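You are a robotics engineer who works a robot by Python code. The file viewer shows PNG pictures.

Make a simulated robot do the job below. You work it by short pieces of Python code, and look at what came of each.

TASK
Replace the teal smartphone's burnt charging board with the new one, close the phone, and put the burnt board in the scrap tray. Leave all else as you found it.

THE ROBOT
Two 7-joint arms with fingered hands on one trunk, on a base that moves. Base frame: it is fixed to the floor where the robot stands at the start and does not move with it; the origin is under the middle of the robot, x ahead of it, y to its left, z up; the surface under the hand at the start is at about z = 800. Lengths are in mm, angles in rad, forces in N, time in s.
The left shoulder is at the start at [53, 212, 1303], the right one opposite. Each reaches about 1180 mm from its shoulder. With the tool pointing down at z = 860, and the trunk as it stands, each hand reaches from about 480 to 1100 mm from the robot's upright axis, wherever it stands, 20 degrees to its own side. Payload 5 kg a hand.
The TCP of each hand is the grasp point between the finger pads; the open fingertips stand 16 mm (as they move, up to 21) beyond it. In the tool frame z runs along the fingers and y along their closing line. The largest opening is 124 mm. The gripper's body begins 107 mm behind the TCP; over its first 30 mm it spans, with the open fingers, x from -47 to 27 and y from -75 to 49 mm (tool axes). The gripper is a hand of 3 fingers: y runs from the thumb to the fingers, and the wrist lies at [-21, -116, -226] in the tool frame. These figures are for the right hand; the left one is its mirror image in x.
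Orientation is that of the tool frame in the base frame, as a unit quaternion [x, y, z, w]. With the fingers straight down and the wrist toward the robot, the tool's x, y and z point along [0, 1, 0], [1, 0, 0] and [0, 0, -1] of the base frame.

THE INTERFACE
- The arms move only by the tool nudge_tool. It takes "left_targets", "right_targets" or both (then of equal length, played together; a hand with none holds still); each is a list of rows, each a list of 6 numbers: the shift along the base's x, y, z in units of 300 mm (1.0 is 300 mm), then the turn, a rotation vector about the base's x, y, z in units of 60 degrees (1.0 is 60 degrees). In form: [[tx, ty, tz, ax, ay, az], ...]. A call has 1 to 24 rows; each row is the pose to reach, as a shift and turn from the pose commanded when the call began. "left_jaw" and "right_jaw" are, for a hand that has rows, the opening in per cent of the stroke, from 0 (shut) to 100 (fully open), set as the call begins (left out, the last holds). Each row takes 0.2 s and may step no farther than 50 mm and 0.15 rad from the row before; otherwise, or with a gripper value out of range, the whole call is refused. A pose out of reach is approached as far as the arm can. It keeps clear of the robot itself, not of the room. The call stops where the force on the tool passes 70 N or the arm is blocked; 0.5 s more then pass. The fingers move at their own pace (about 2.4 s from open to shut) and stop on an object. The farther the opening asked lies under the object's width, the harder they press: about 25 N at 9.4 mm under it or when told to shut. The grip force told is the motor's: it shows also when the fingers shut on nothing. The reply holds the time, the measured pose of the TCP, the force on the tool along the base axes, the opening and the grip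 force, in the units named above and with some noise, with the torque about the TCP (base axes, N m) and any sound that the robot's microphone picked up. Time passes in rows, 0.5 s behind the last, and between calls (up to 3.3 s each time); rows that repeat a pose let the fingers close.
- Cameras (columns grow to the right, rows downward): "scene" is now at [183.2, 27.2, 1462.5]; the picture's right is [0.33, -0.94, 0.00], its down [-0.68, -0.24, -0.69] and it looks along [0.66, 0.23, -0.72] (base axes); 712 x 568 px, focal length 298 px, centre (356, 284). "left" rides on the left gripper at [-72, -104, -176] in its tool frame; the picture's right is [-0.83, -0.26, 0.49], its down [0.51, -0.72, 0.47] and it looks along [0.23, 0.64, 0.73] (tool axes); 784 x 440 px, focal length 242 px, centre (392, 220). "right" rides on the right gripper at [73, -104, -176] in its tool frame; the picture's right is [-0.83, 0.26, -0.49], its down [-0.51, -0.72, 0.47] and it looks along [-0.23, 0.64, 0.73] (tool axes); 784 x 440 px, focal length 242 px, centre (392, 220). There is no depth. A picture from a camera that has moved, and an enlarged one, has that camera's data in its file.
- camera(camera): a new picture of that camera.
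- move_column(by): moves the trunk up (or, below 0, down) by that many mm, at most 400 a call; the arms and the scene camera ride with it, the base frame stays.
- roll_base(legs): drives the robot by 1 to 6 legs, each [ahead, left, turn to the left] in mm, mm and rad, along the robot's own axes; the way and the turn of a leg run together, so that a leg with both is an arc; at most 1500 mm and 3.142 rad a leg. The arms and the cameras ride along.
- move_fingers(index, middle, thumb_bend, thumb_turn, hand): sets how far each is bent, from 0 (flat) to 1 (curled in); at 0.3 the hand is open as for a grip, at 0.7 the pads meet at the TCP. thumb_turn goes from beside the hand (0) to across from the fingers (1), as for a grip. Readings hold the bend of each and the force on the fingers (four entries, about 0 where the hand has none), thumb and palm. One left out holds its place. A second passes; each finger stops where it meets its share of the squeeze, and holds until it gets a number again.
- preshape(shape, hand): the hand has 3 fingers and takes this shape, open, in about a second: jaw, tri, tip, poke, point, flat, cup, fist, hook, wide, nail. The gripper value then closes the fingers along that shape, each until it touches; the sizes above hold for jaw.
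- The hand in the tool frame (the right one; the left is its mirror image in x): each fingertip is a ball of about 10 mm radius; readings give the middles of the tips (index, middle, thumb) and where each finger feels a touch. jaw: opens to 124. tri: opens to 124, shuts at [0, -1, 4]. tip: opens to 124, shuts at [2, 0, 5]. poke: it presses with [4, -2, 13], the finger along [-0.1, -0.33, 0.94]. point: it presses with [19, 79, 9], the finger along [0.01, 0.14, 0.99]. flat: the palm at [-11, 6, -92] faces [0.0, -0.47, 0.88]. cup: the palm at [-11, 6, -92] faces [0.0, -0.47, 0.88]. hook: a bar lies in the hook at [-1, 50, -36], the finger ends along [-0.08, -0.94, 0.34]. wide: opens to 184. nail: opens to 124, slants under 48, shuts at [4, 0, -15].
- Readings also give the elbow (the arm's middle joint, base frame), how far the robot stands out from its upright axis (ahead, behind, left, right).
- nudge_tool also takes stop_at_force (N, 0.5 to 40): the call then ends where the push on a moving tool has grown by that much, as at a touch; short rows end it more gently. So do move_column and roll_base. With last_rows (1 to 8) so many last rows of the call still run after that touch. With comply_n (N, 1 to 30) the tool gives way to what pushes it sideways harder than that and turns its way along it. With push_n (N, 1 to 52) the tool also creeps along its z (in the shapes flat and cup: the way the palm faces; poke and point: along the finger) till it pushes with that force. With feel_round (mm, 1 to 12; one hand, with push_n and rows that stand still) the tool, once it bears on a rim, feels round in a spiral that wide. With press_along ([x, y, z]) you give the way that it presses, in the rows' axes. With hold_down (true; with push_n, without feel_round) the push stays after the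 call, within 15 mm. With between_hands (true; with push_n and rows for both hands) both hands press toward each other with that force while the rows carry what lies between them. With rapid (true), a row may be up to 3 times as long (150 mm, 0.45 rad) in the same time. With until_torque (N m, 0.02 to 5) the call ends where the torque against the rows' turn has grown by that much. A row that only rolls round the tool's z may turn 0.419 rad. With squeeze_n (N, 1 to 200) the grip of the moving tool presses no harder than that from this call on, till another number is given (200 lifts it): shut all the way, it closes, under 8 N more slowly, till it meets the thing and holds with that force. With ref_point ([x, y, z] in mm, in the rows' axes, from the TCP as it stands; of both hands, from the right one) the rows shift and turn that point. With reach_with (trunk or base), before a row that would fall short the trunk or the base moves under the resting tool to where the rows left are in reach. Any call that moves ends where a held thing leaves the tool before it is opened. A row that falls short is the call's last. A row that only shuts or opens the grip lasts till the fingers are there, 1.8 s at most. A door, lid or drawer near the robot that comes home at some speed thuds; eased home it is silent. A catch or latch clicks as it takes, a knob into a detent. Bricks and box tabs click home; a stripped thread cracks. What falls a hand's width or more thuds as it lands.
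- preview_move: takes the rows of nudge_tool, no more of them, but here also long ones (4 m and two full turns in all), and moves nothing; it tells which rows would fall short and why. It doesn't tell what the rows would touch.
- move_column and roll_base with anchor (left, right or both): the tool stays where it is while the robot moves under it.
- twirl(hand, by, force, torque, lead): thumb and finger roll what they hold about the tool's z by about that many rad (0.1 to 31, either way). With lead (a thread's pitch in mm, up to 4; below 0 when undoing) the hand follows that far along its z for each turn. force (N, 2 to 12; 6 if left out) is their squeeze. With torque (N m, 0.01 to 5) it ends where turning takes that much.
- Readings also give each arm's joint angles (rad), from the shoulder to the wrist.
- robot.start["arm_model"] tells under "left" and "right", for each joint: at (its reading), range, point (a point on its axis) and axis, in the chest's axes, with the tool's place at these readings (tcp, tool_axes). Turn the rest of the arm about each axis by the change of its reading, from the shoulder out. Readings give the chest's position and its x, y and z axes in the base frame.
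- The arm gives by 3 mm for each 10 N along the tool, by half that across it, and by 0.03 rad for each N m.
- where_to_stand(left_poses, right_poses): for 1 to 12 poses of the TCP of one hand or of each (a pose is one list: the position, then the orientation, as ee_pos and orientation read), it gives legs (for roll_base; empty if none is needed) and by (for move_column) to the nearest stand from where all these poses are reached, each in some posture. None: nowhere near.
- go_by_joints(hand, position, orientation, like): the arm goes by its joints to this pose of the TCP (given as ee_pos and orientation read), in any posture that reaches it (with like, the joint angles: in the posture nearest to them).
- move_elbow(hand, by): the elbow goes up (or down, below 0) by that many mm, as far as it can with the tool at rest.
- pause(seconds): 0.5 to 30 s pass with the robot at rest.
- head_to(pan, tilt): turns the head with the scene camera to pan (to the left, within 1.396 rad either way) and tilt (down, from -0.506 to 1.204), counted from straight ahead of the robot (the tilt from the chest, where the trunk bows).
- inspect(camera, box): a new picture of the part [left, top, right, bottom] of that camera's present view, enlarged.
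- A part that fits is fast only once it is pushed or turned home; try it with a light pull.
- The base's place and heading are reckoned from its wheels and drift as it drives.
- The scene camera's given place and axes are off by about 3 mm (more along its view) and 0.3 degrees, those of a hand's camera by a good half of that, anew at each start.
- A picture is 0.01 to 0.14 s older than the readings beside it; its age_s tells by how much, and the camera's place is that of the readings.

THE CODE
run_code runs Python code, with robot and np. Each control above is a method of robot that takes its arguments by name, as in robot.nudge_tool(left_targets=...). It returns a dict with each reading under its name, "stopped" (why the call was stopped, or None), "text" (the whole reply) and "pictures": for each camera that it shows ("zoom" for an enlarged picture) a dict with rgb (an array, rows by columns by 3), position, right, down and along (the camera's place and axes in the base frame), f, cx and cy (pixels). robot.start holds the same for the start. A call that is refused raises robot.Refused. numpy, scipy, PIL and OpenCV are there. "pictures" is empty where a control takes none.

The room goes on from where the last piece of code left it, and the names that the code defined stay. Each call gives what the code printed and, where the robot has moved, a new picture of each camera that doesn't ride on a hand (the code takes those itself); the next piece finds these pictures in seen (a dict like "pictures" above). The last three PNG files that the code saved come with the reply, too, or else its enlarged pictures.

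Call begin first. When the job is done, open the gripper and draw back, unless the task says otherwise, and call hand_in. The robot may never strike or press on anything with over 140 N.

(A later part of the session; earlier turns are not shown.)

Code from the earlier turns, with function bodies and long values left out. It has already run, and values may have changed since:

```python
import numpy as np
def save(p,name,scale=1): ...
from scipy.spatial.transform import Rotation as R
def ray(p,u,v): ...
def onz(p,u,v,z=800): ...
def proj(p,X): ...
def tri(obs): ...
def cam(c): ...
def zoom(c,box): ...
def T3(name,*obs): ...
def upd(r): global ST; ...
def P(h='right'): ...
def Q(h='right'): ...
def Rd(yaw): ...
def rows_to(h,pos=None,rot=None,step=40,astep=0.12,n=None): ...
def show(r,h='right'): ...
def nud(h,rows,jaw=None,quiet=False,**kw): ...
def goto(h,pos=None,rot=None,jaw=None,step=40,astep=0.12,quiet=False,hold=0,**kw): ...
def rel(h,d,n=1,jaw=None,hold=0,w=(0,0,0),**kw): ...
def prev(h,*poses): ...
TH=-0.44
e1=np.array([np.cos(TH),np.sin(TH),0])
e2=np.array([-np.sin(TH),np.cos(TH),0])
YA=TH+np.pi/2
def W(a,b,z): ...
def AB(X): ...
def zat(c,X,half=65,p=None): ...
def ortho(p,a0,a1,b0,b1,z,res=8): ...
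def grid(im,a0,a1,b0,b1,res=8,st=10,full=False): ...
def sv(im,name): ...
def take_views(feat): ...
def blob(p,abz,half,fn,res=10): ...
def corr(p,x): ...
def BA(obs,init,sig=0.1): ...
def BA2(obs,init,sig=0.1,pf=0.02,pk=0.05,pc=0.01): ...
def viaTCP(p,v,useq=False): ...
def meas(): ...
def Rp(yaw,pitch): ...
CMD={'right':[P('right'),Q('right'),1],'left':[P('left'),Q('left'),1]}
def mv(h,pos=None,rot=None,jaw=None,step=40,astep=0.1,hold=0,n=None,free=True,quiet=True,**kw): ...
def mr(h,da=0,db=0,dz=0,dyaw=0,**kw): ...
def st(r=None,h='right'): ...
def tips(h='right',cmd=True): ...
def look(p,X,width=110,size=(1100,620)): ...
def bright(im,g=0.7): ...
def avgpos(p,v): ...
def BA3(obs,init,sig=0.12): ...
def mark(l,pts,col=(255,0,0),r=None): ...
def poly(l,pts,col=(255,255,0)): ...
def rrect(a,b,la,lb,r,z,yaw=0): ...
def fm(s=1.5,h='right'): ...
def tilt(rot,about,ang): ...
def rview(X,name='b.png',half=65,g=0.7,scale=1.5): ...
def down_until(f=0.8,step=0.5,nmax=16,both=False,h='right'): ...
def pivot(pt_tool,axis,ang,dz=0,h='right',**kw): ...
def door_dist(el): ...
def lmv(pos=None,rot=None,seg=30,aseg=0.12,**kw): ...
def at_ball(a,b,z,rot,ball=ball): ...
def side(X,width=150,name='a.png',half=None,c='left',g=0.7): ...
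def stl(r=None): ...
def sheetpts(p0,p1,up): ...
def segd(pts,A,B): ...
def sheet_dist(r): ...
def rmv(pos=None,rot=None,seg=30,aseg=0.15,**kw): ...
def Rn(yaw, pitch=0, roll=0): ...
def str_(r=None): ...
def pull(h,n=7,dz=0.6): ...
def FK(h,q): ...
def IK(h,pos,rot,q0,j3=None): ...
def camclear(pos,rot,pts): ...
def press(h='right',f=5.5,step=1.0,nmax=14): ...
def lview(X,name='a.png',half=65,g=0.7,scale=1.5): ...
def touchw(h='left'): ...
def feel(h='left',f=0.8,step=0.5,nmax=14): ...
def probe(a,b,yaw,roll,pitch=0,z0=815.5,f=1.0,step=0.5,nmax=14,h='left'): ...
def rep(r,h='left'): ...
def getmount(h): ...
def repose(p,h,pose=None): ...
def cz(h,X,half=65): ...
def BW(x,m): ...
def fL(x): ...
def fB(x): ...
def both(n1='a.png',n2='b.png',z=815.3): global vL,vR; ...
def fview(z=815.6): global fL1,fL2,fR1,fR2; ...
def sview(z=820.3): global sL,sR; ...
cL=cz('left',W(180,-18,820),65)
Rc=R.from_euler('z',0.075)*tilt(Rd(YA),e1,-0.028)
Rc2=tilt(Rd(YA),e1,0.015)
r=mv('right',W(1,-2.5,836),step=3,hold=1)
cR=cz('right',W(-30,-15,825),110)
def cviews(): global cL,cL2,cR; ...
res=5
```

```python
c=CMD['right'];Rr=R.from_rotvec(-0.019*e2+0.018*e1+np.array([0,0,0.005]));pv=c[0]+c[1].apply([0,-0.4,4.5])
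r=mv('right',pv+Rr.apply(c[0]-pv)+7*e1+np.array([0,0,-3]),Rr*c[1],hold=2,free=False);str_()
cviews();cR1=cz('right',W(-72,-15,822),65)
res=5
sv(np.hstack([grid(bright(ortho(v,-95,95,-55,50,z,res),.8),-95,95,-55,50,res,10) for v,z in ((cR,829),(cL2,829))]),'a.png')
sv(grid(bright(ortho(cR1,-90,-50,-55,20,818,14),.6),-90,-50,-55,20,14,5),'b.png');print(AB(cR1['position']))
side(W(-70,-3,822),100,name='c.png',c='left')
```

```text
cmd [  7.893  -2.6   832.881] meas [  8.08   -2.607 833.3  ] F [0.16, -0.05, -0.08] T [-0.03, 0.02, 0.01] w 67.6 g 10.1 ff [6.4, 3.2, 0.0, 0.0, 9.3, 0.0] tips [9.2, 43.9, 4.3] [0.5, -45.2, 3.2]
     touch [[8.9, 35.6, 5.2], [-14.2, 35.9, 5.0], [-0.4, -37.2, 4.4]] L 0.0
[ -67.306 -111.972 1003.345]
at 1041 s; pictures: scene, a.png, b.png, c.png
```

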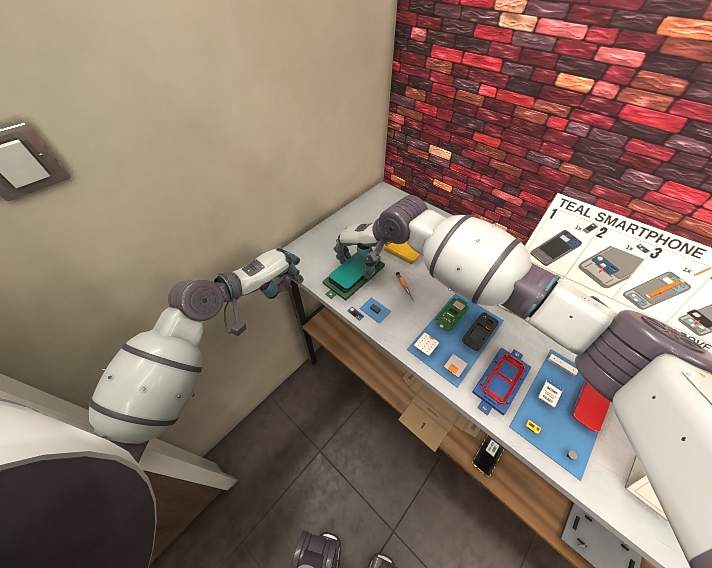

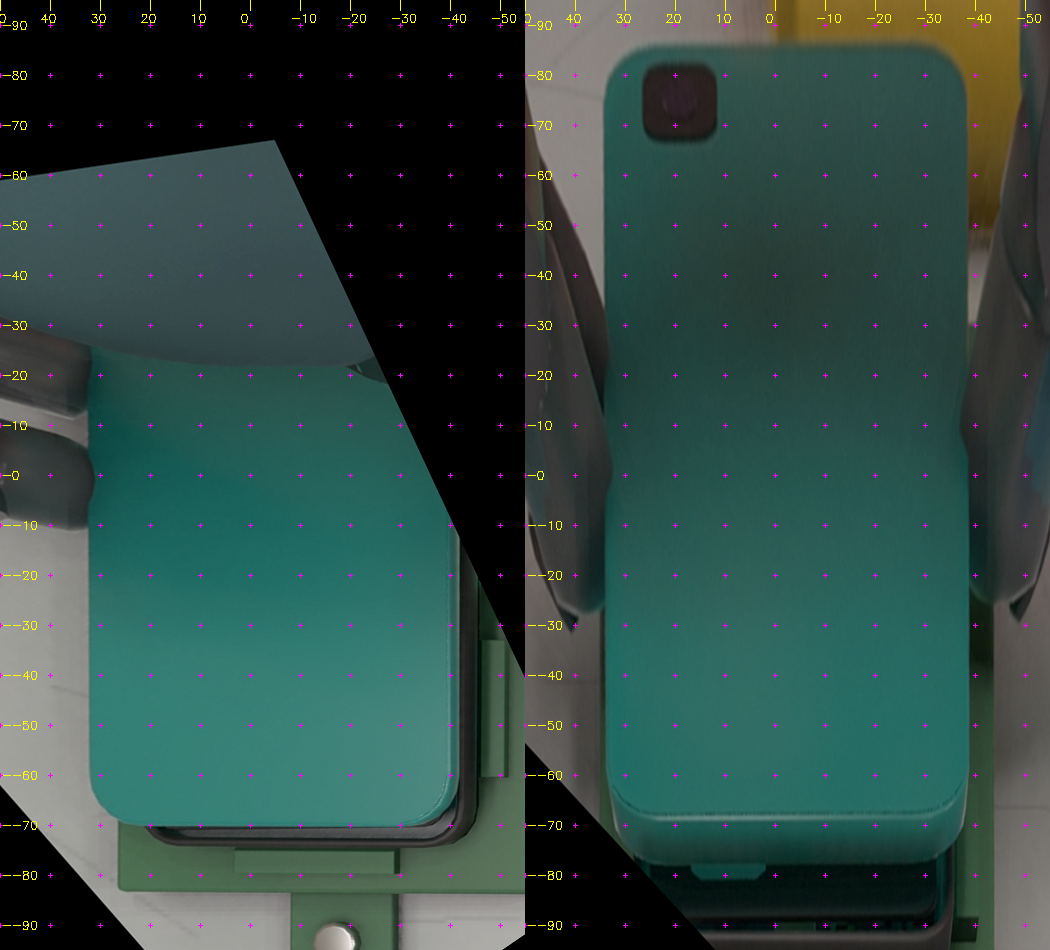

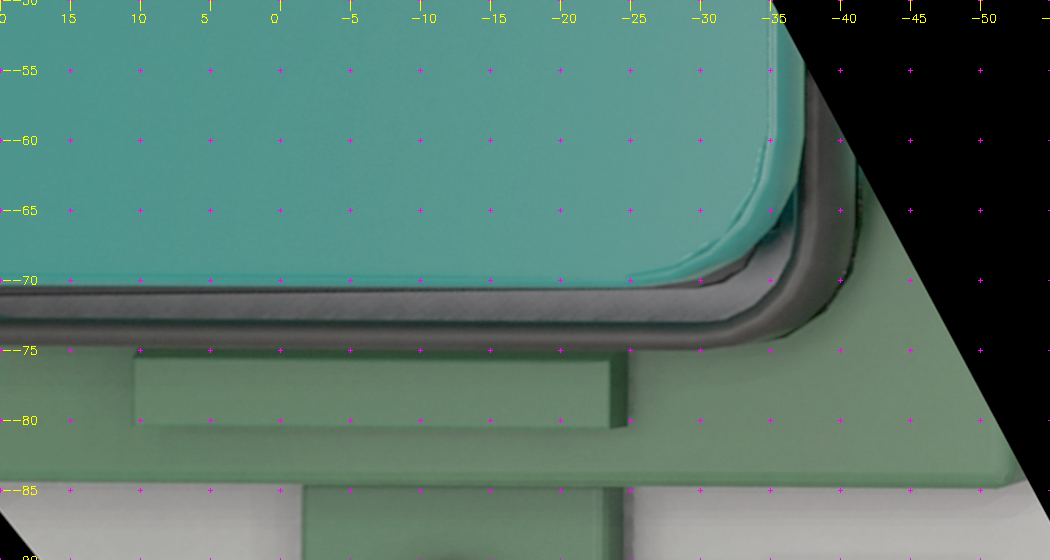

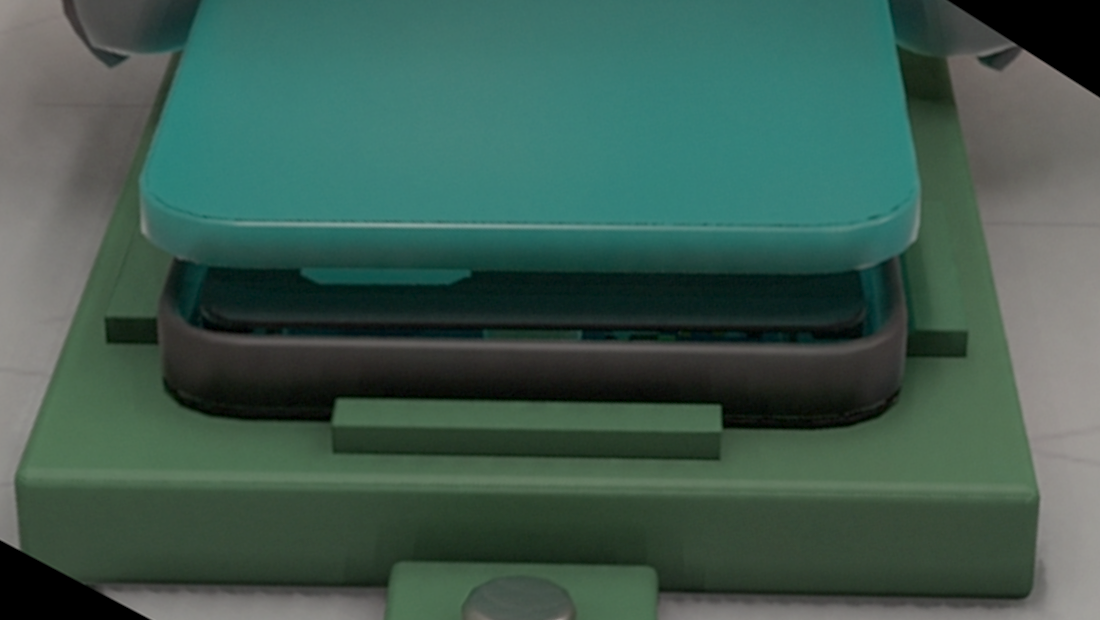

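```python
r=mr('right',da=-6.2,db=-0.25,dyaw=-0.002,hold=2,free=False);rep(r,'right')
r=mr('right',dz=-2.5,hold=2,free=False);rep(r,'right')
def cshow():
    global cR1
    cR1=cz('right',W(-72,-15,822),65)
    sv(grid(bright(ortho(cR1,-90,-50,-55,20,818,14),.6),-90,-50,-55,20,14,5),'b.png')
    side(W(-45,-3,822),125,name='c.png',c='left')
cshow()
```

```text
[  1.69  -2.85 832.88] 6.4 9.4 [ 0.5 -0.  -0.2] w 67.6 [[-6.5, 33.1, 829.0], [17.0, 32.8, 829.6], [2.0, -40.6, 828.3]]
[  1.69  -2.85 830.38] 6.4 9.4 [-0.2 -0.1  0.2] w 67.6 [[-7.1, 33.1, 826.6], [17.2, 33.2, 826.5], [1.2, -39.8, 825.2]]
at 1043 s; pictures: scene, b.png, c.png
```

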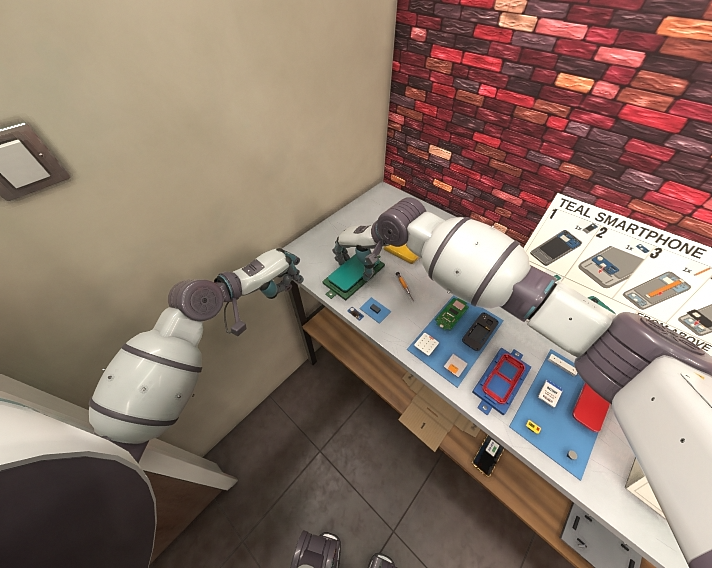

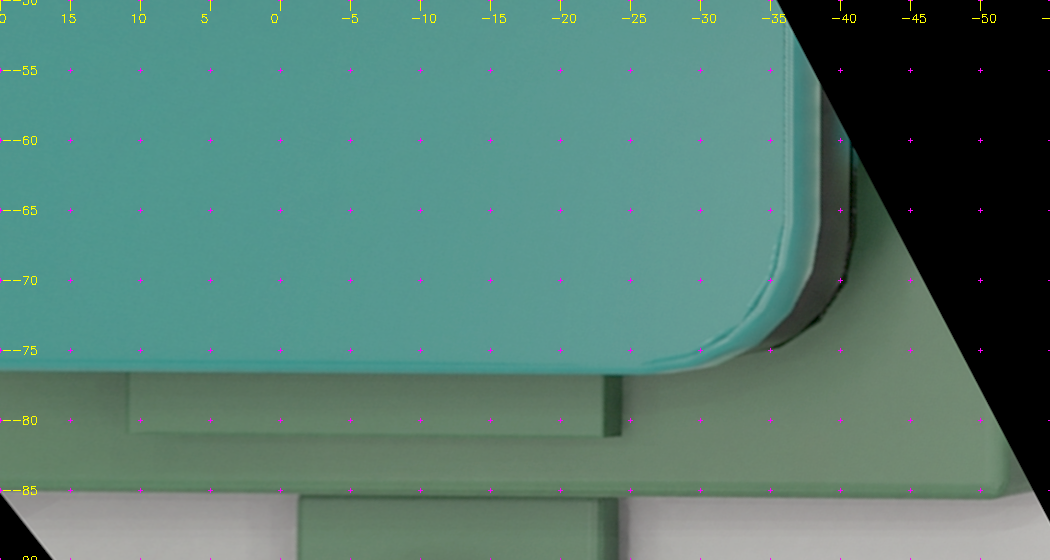

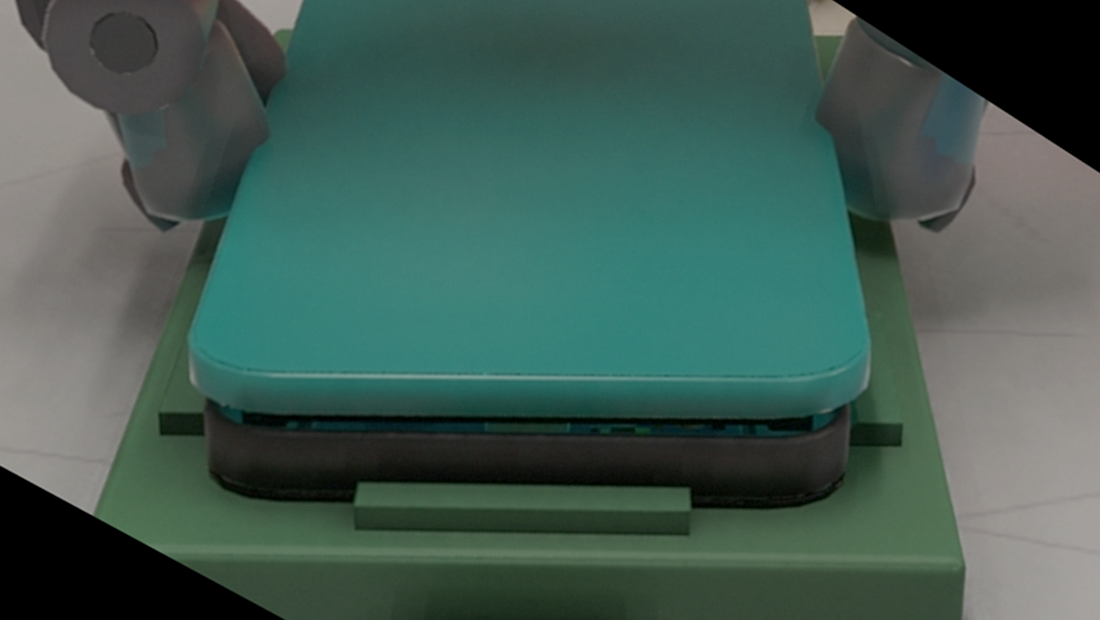

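```python
r=mr('right',da=-0.5,db=0.2,hold=1,free=False)
for i in range(12):
    r=mr('right',dz=-0.6,hold=2,free=False);rep(r,'right')
    if r['right_mean force'][2]>1.0 or r['stopped'] or 'heard' in r['text']: break
cshow();print(r['right_finger forces'])
```

```text
[  1.19  -2.65 829.78] 6.4 9.4 [-0.1 -0.3  0.6] w 67.7 [[-8.1, 33.8, 825.9], [15.6, 32.8, 825.3], [1.9, -40.3, 825.0]]
[  1.19  -2.65 829.18] 6.4 9.4 [ 0.3  0.5 -0.3] w 66.9 [[-7.5, 33.5, 825.4], [16.8, 33.7, 826.0], [1.5, -39.5, 824.1]]
[  1.19  -2.65 828.58] 6.4 9.6 [-0.2 -0.8  0.1] w 66.9 [[-7.8, 33.6, 825.3], [16.0, 33.7, 825.0], [1.4, -38.9, 823.8]]
[  1.19  -2.65 827.98] 6.5 9.4 [ 0.2  0.4 -0.2] w 66.9 [[-7.5, 32.7, 824.2], [17.0, 33.2, 824.5], [1.5, -39.8, 822.9]]
[  1.19  -2.65 827.38] 6.3 9.5 [0.2 0.3 0. ] w 66.9 [[-8.5, 33.5, 824.0], [15.5, 32.9, 823.9], [1.1, -39.6, 821.9]]
[  1.19  -2.65 826.78] 6.4 10.5 [-0.1 -0.3  1.2] w 66.9 [[-8.2, 33.3, 823.0], [15.9, 33.5, 823.1], [1.4, -41.0, 820.1]]
[6.4, 3.2, 0.0, 0.1, 10.5, 0.0]
at 1047 s; pictures: scene, b.png, c.png
```

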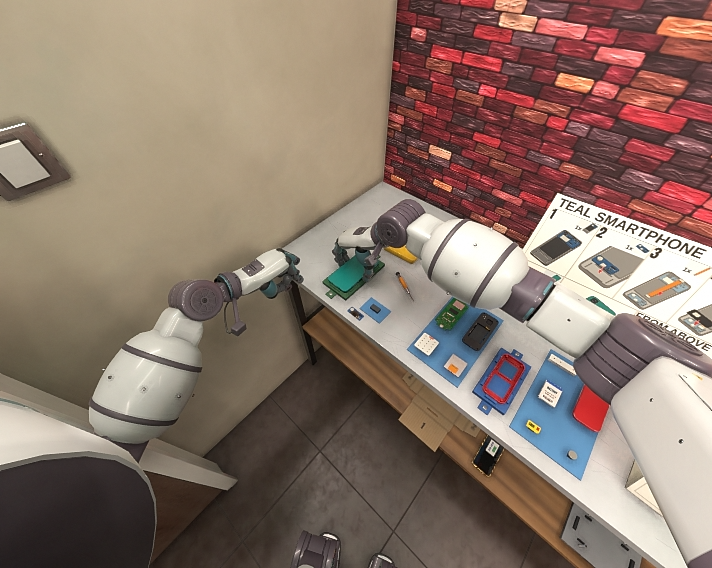

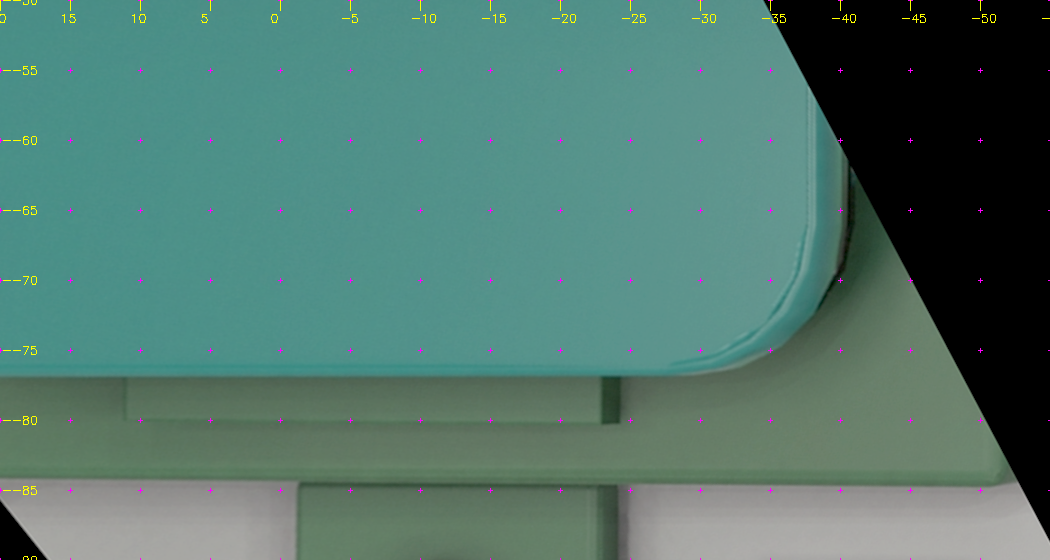

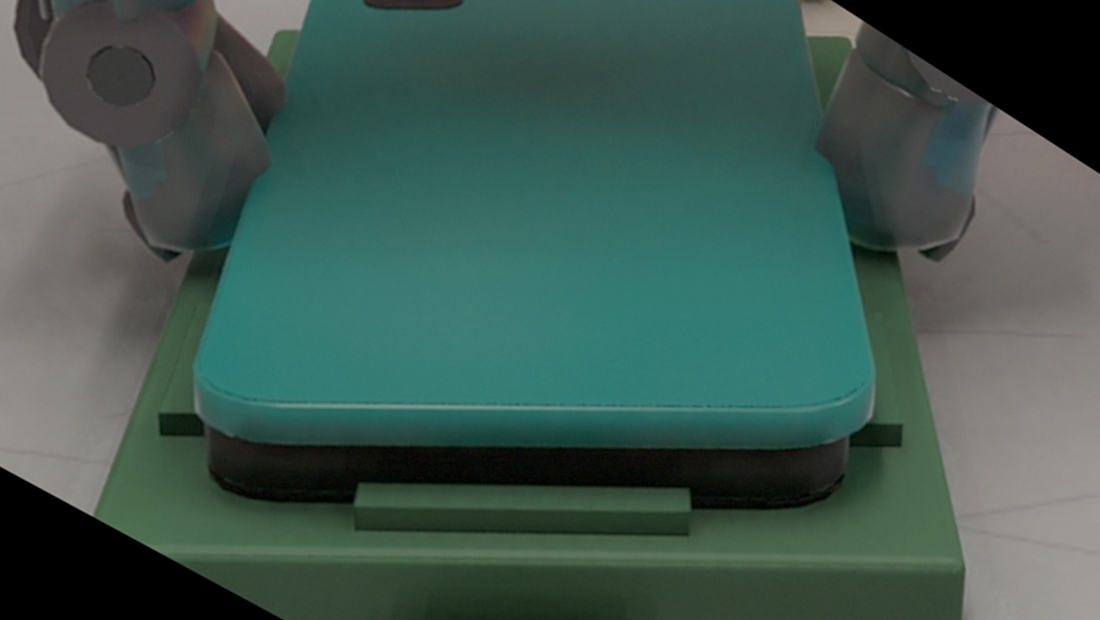

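```python
r=mr('right',dz=0.7,hold=1,free=False);rep(r,'right')
r=mr('right',da=0.6,db=0.6,hold=3,free=False);rep(r,'right')
cshow()
```

```text
[  1.19  -2.65 827.48] 6.5 10.3 [ 0.2 -0.2 -0.2] w 66.8 [[-8.0, 32.9, 823.4], [16.5, 33.5, 823.8], [1.7, -39.0, 821.9]]
[  1.79  -2.05 827.48] 6.2 10.1 [ 0.1 -0.5  0.2] w 67.7 [[-7.2, 34.0, 823.9], [17.5, 34.7, 823.6], [1.0, -39.3, 821.0]]
at 1049 s; pictures: scene, b.png, c.png
```

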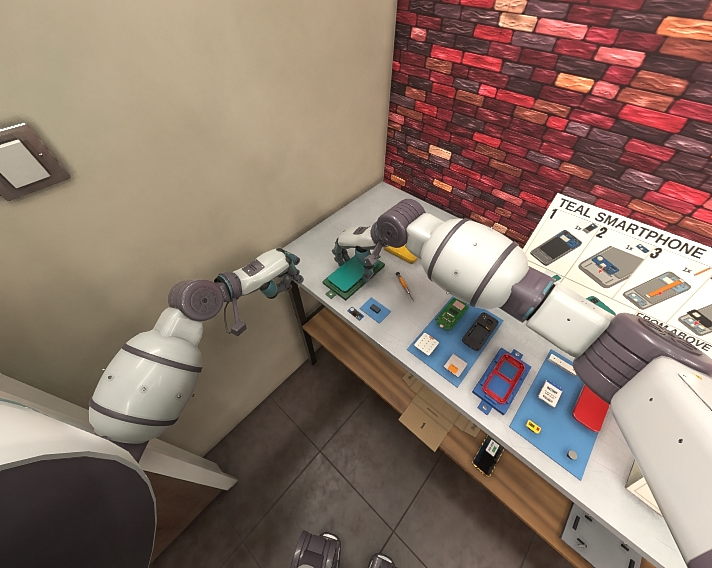

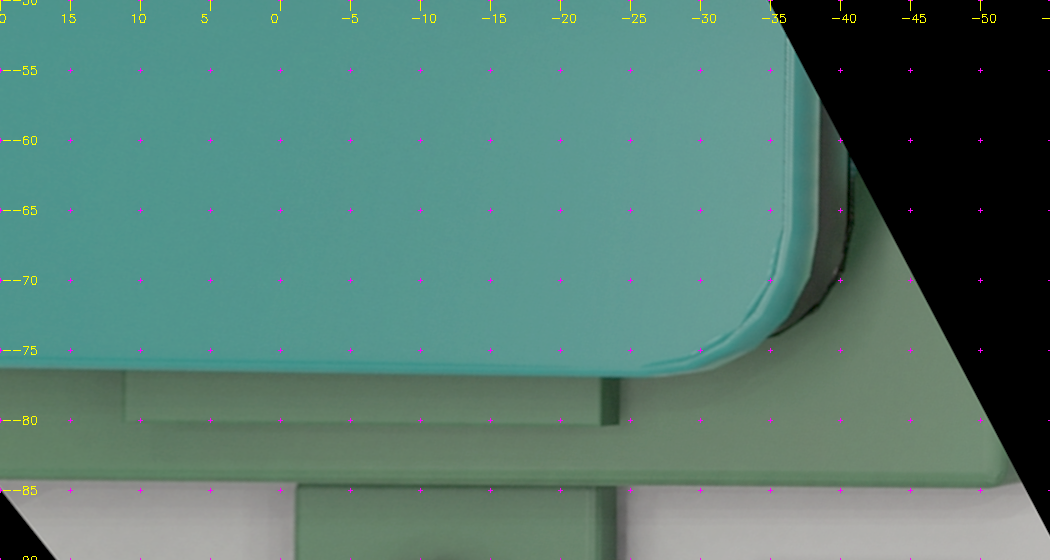

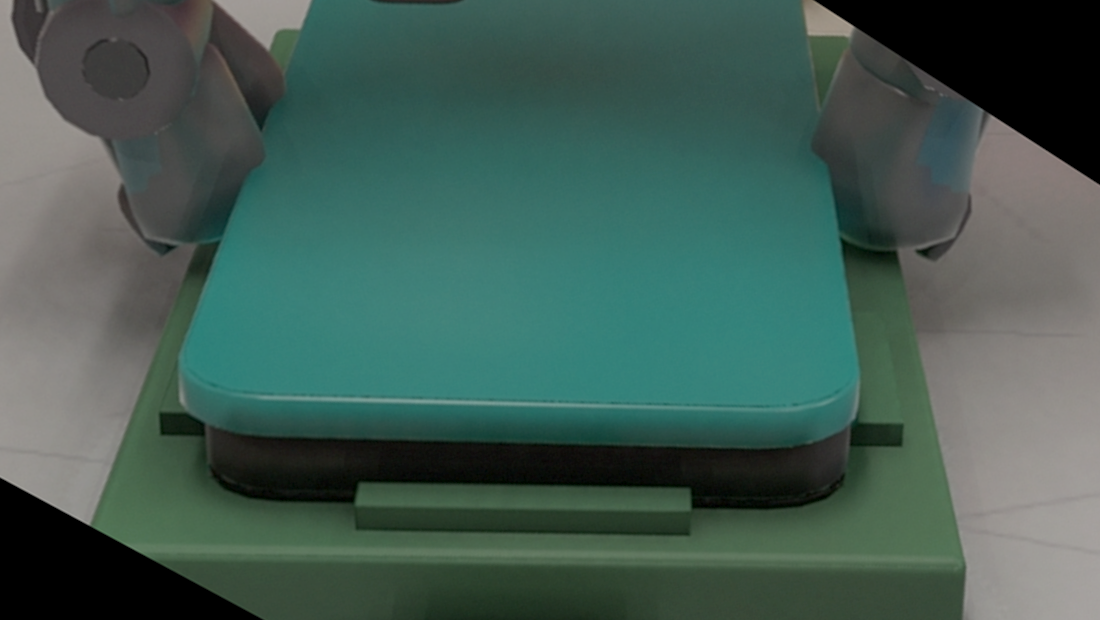

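```python
r=mr('right',dz=2.0,hold=3,free=False);rep(r,'right')
cshow();cviews()
sv(np.hstack([grid(bright(ortho(v,-95,95,-55,50,z,5),.8),-95,95,-55,50,5,10) for v,z in ((cR,826),(cL2,826))]),'a.png')
```

```text
[  1.79  -2.05 829.48] 6.1 9.6 [ 0.  -0.2 -0.3] w 68.2 [[-8.0, 33.8, 825.6], [17.6, 34.8, 826.4], [2.2, -38.9, 824.3]]
at 1050 s; pictures: scene, b.png, c.png, a.png
```

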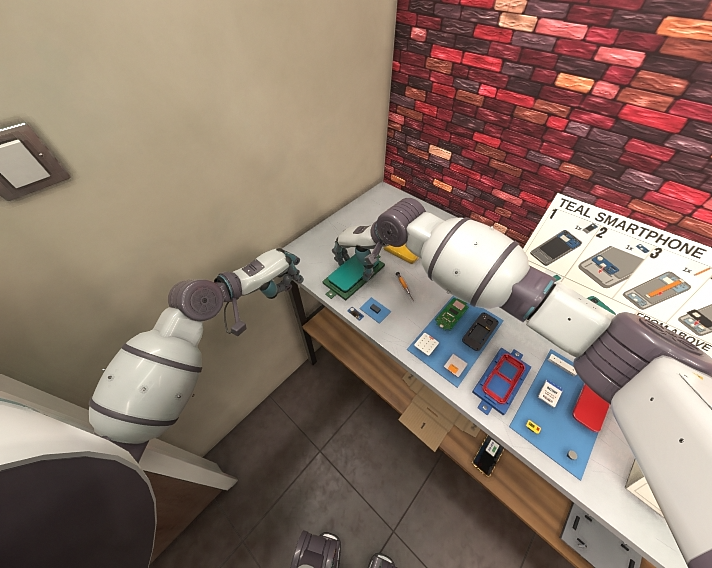

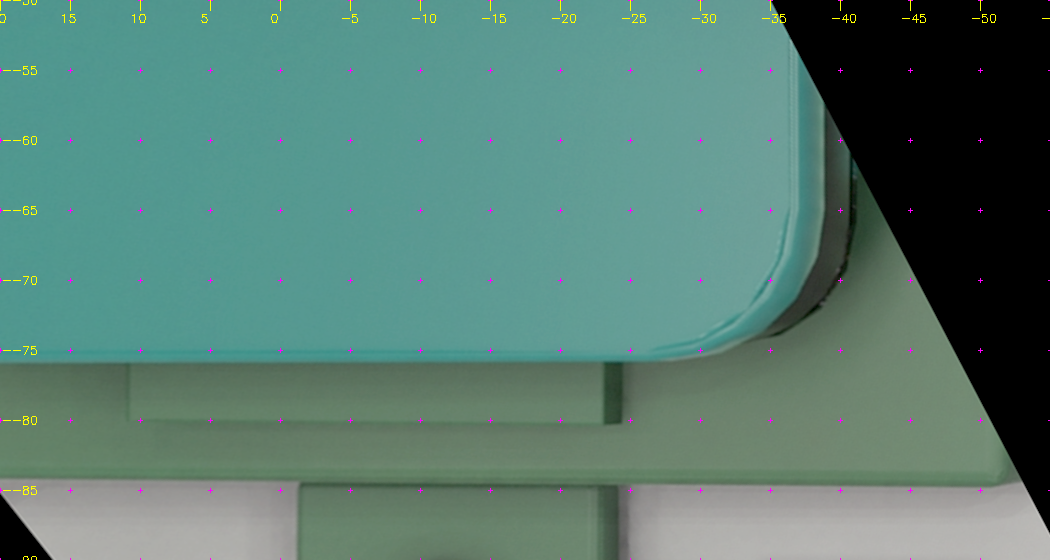

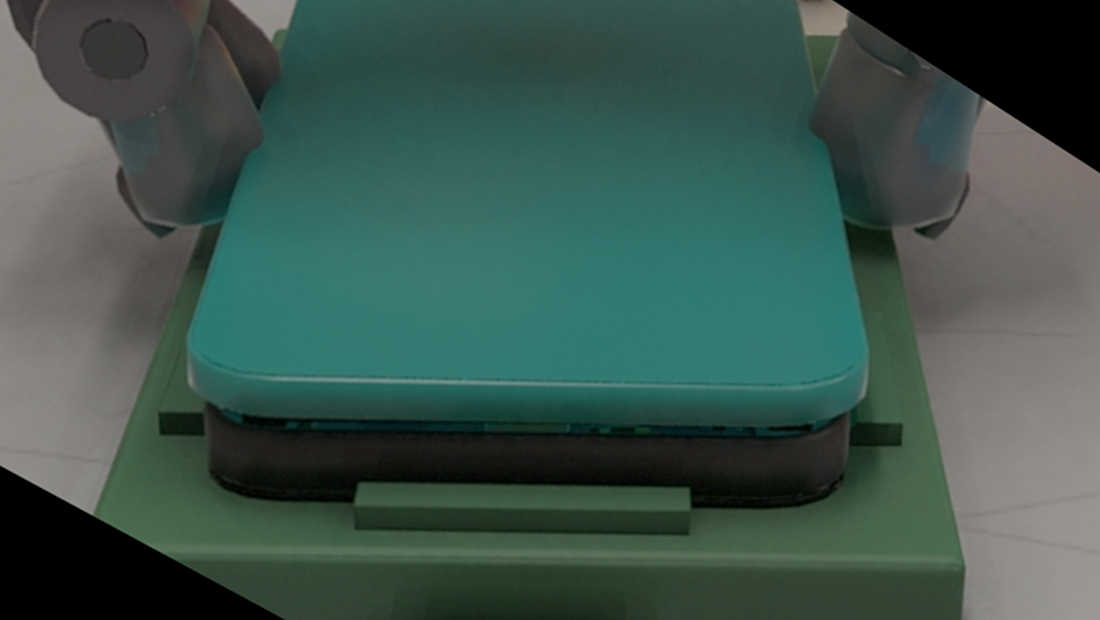

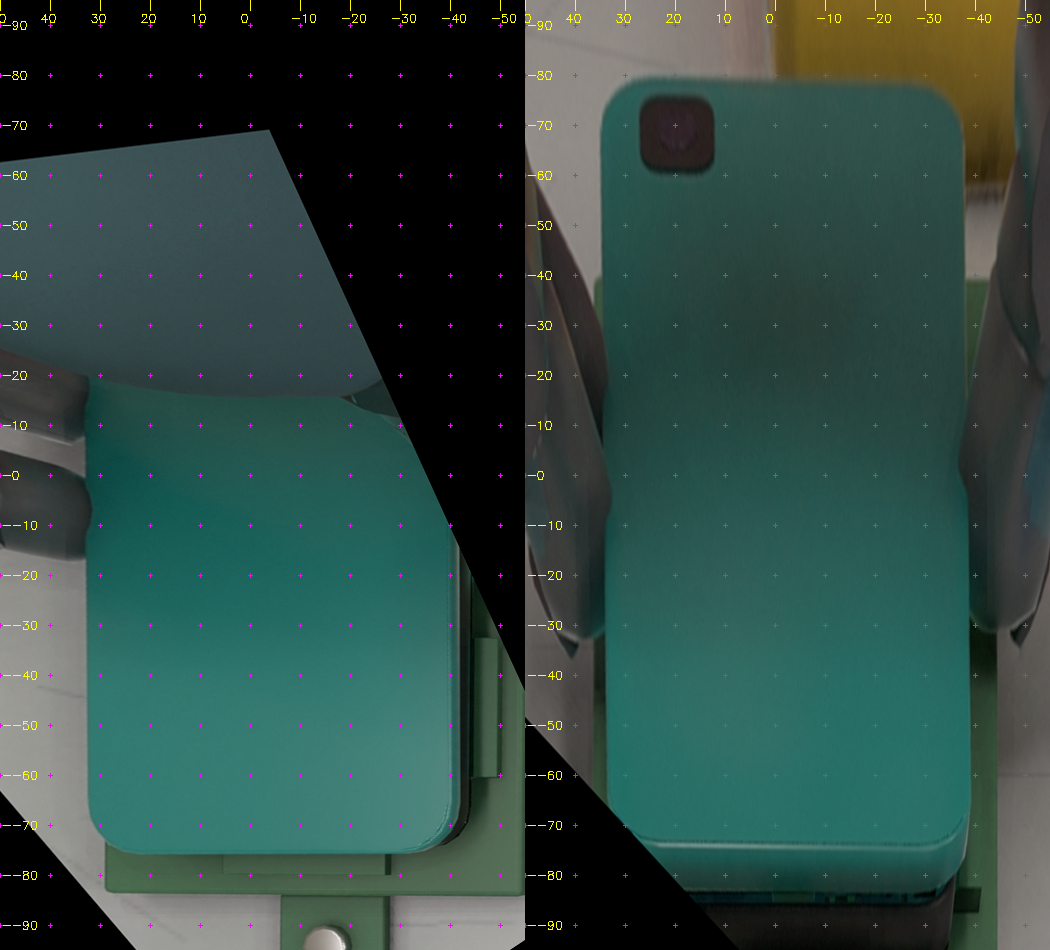

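```python
r=mr('right',dyaw=-0.006,db=-0.4,hold=2,free=False);rep(r,'right')
r=pivot([0,-0.4,4.5],e1,-0.008,dz=-2.2,h='right',hold=3);rep(r,'right')
cshow();cviews()
sv(np.hstack([grid(bright(ortho(v,-95,95,-55,50,z,5),.8),-95,95,-55,50,5,10) for v,z in ((cR,824),(cL2,824))]),'a.png')
```

```text
[  1.79  -2.45 829.48] 6.1 9.6 [-0.5  0.1 -0.1] w 68.2 [[-7.3, 33.8, 825.4], [17.6, 33.9, 826.1], [1.8, -40.0, 824.7]]
[  1.79  -2.41 827.28] 6.2 9.7 [-0.2  0.1 -0.4] w 68.2 [[-7.2, 33.7, 823.6], [18.4, 33.3, 823.8], [1.6, -39.4, 822.2]]
at 1052 s; pictures: scene, b.png, c.png, a.png
```

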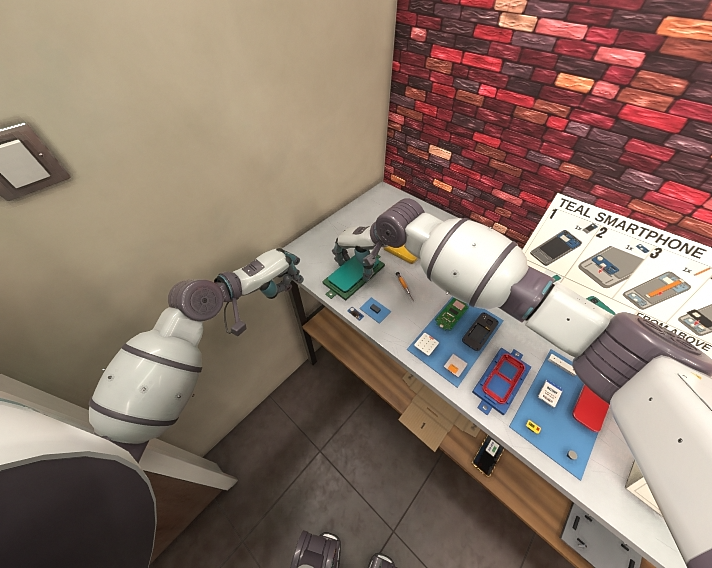

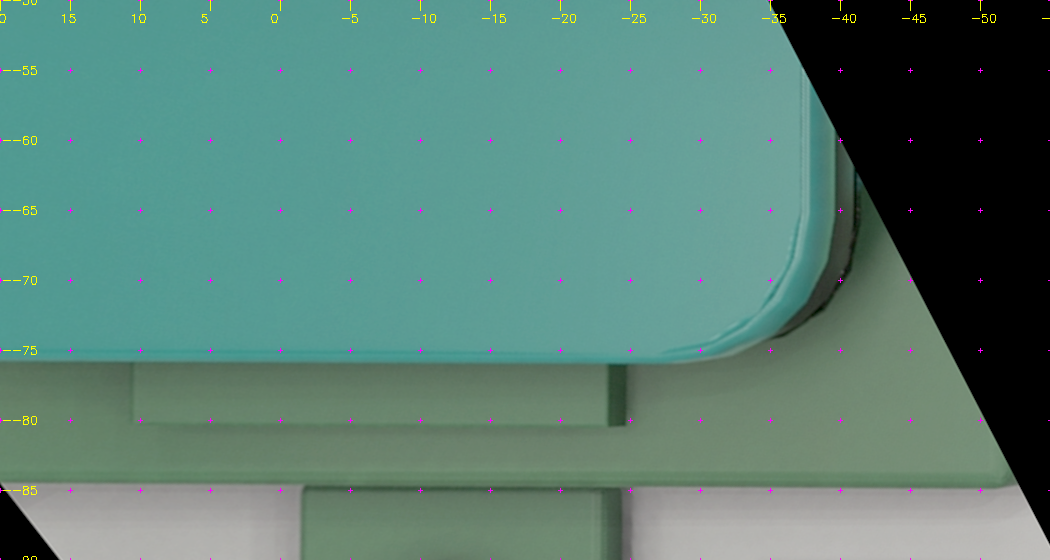

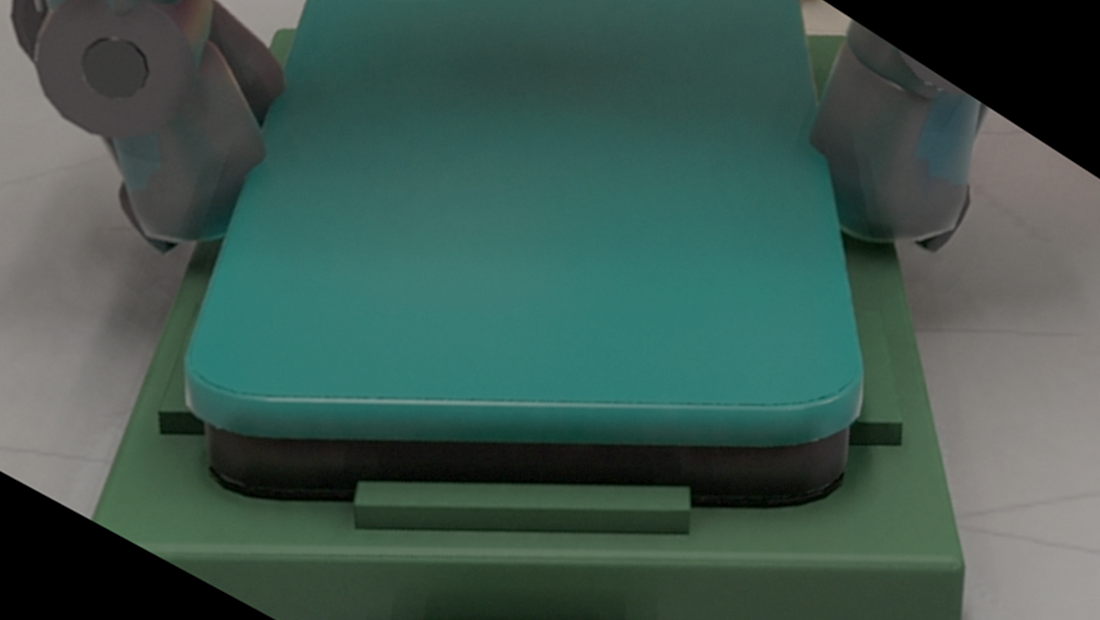

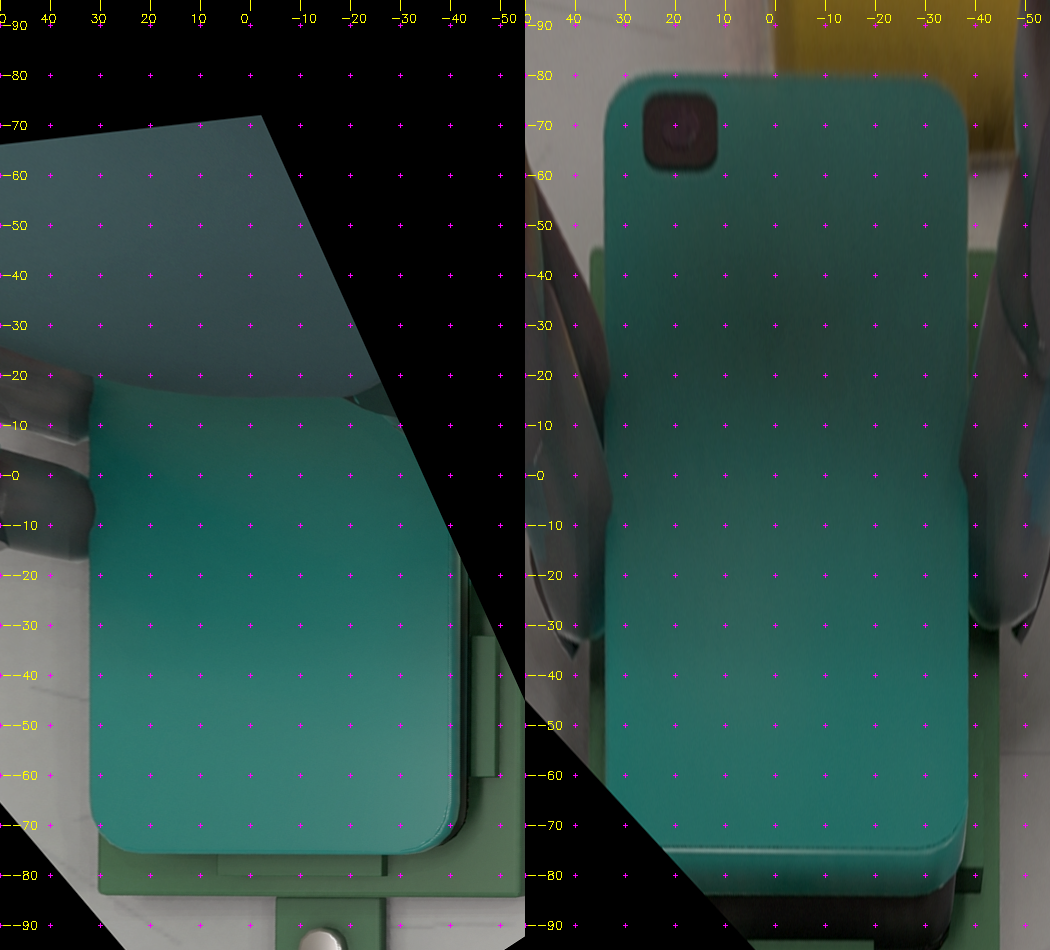

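```python
r=mr('right',da=-0.2,db=-0.25,dz=-0.4,hold=2,free=False);rep(r,'right')
for i in range(5):
    r=mr('right',dz=-0.5,hold=2,free=False);rep(r,'right')
    if r['right_mean force'][2]>2.0 or r['stopped'] or 'heard' in r['text']: break
cshow();print(r['right_finger forces'])
```

```text
[  1.59  -2.66 826.88] 6.8 10.7 [0.3 0.1 0.7] w 67.7 [[-7.0, 33.7, 822.7], [16.8, 34.8, 822.2], [0.6, -39.6, 821.6]]
[  1.59  -2.66 826.38] 6.8 11.3 [1.1 0.3 2.2] w 67.7 [[-7.1, 33.6, 822.1], [15.7, 35.5, 819.5], [1.5, -40.3, 820.6]]
[6.8, 4.6, 0.0, 0.1, 11.3, 0.0]
at 1053 s; pictures: scene, b.png, c.png
```

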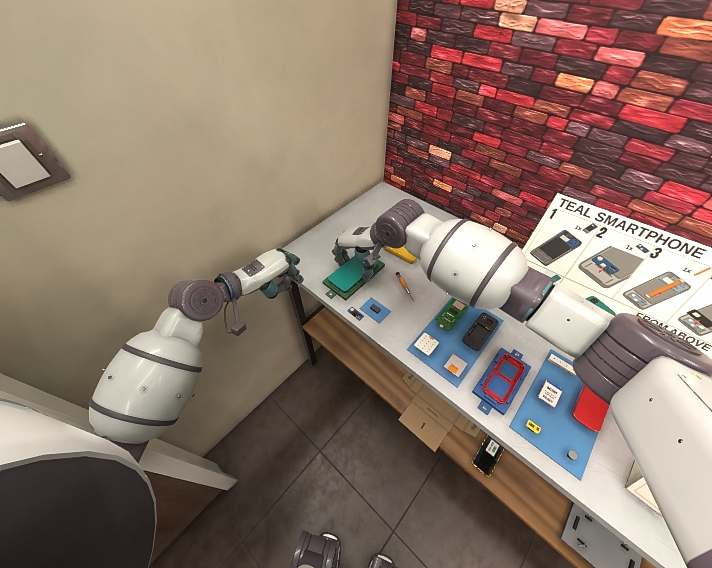

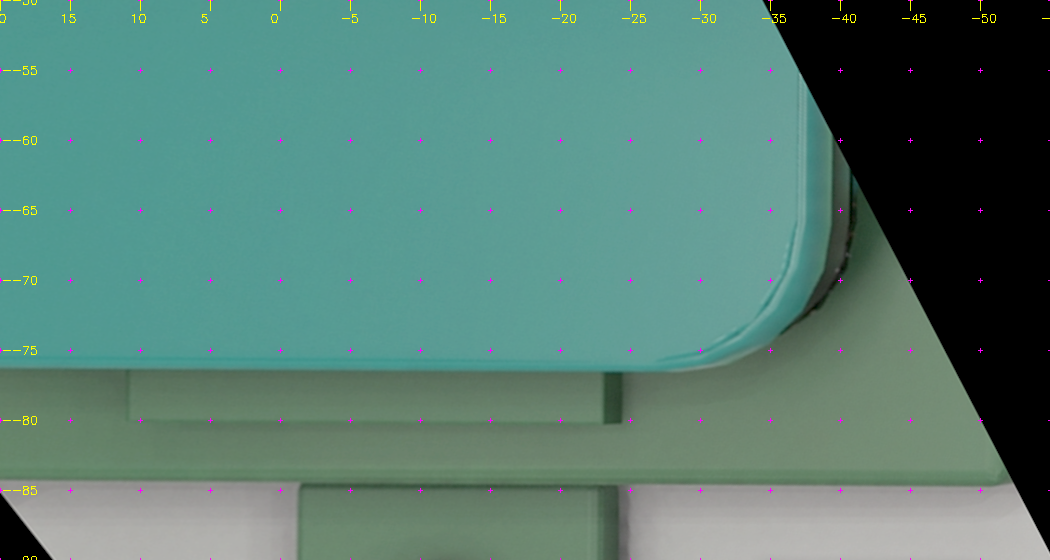

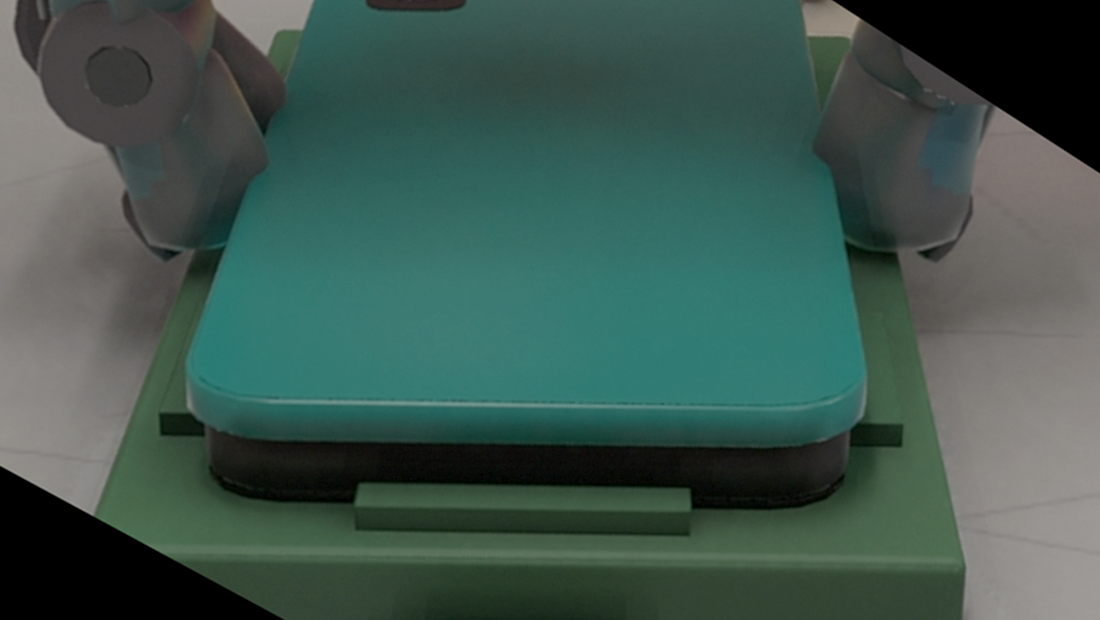

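```python
r=mv('right',jaw=64,hold=5,free=False);rep(r,'right')
r=mr('right',dz=6,step=2,hold=1,free=False);rep(r,'right')
cshow();cviews()
sv(np.hstack([grid(bright(ortho(v,-95,95,-55,50,z,5),.8),-95,95,-55,50,5,10) for v,z in ((cR,821.3),(cL2,821.3))]),'a.png')
```

```text
[  1.59  -2.66 826.38] 0.0 0.2 [0.3 0.1 1.2] w 80.9 []
[  1.59  -2.66 832.38] 0.0 0.1 [-1.3  0.1 -0.3] w 80.7 []
at 1056 s; pictures: scene, b.png, c.png, a.png
```

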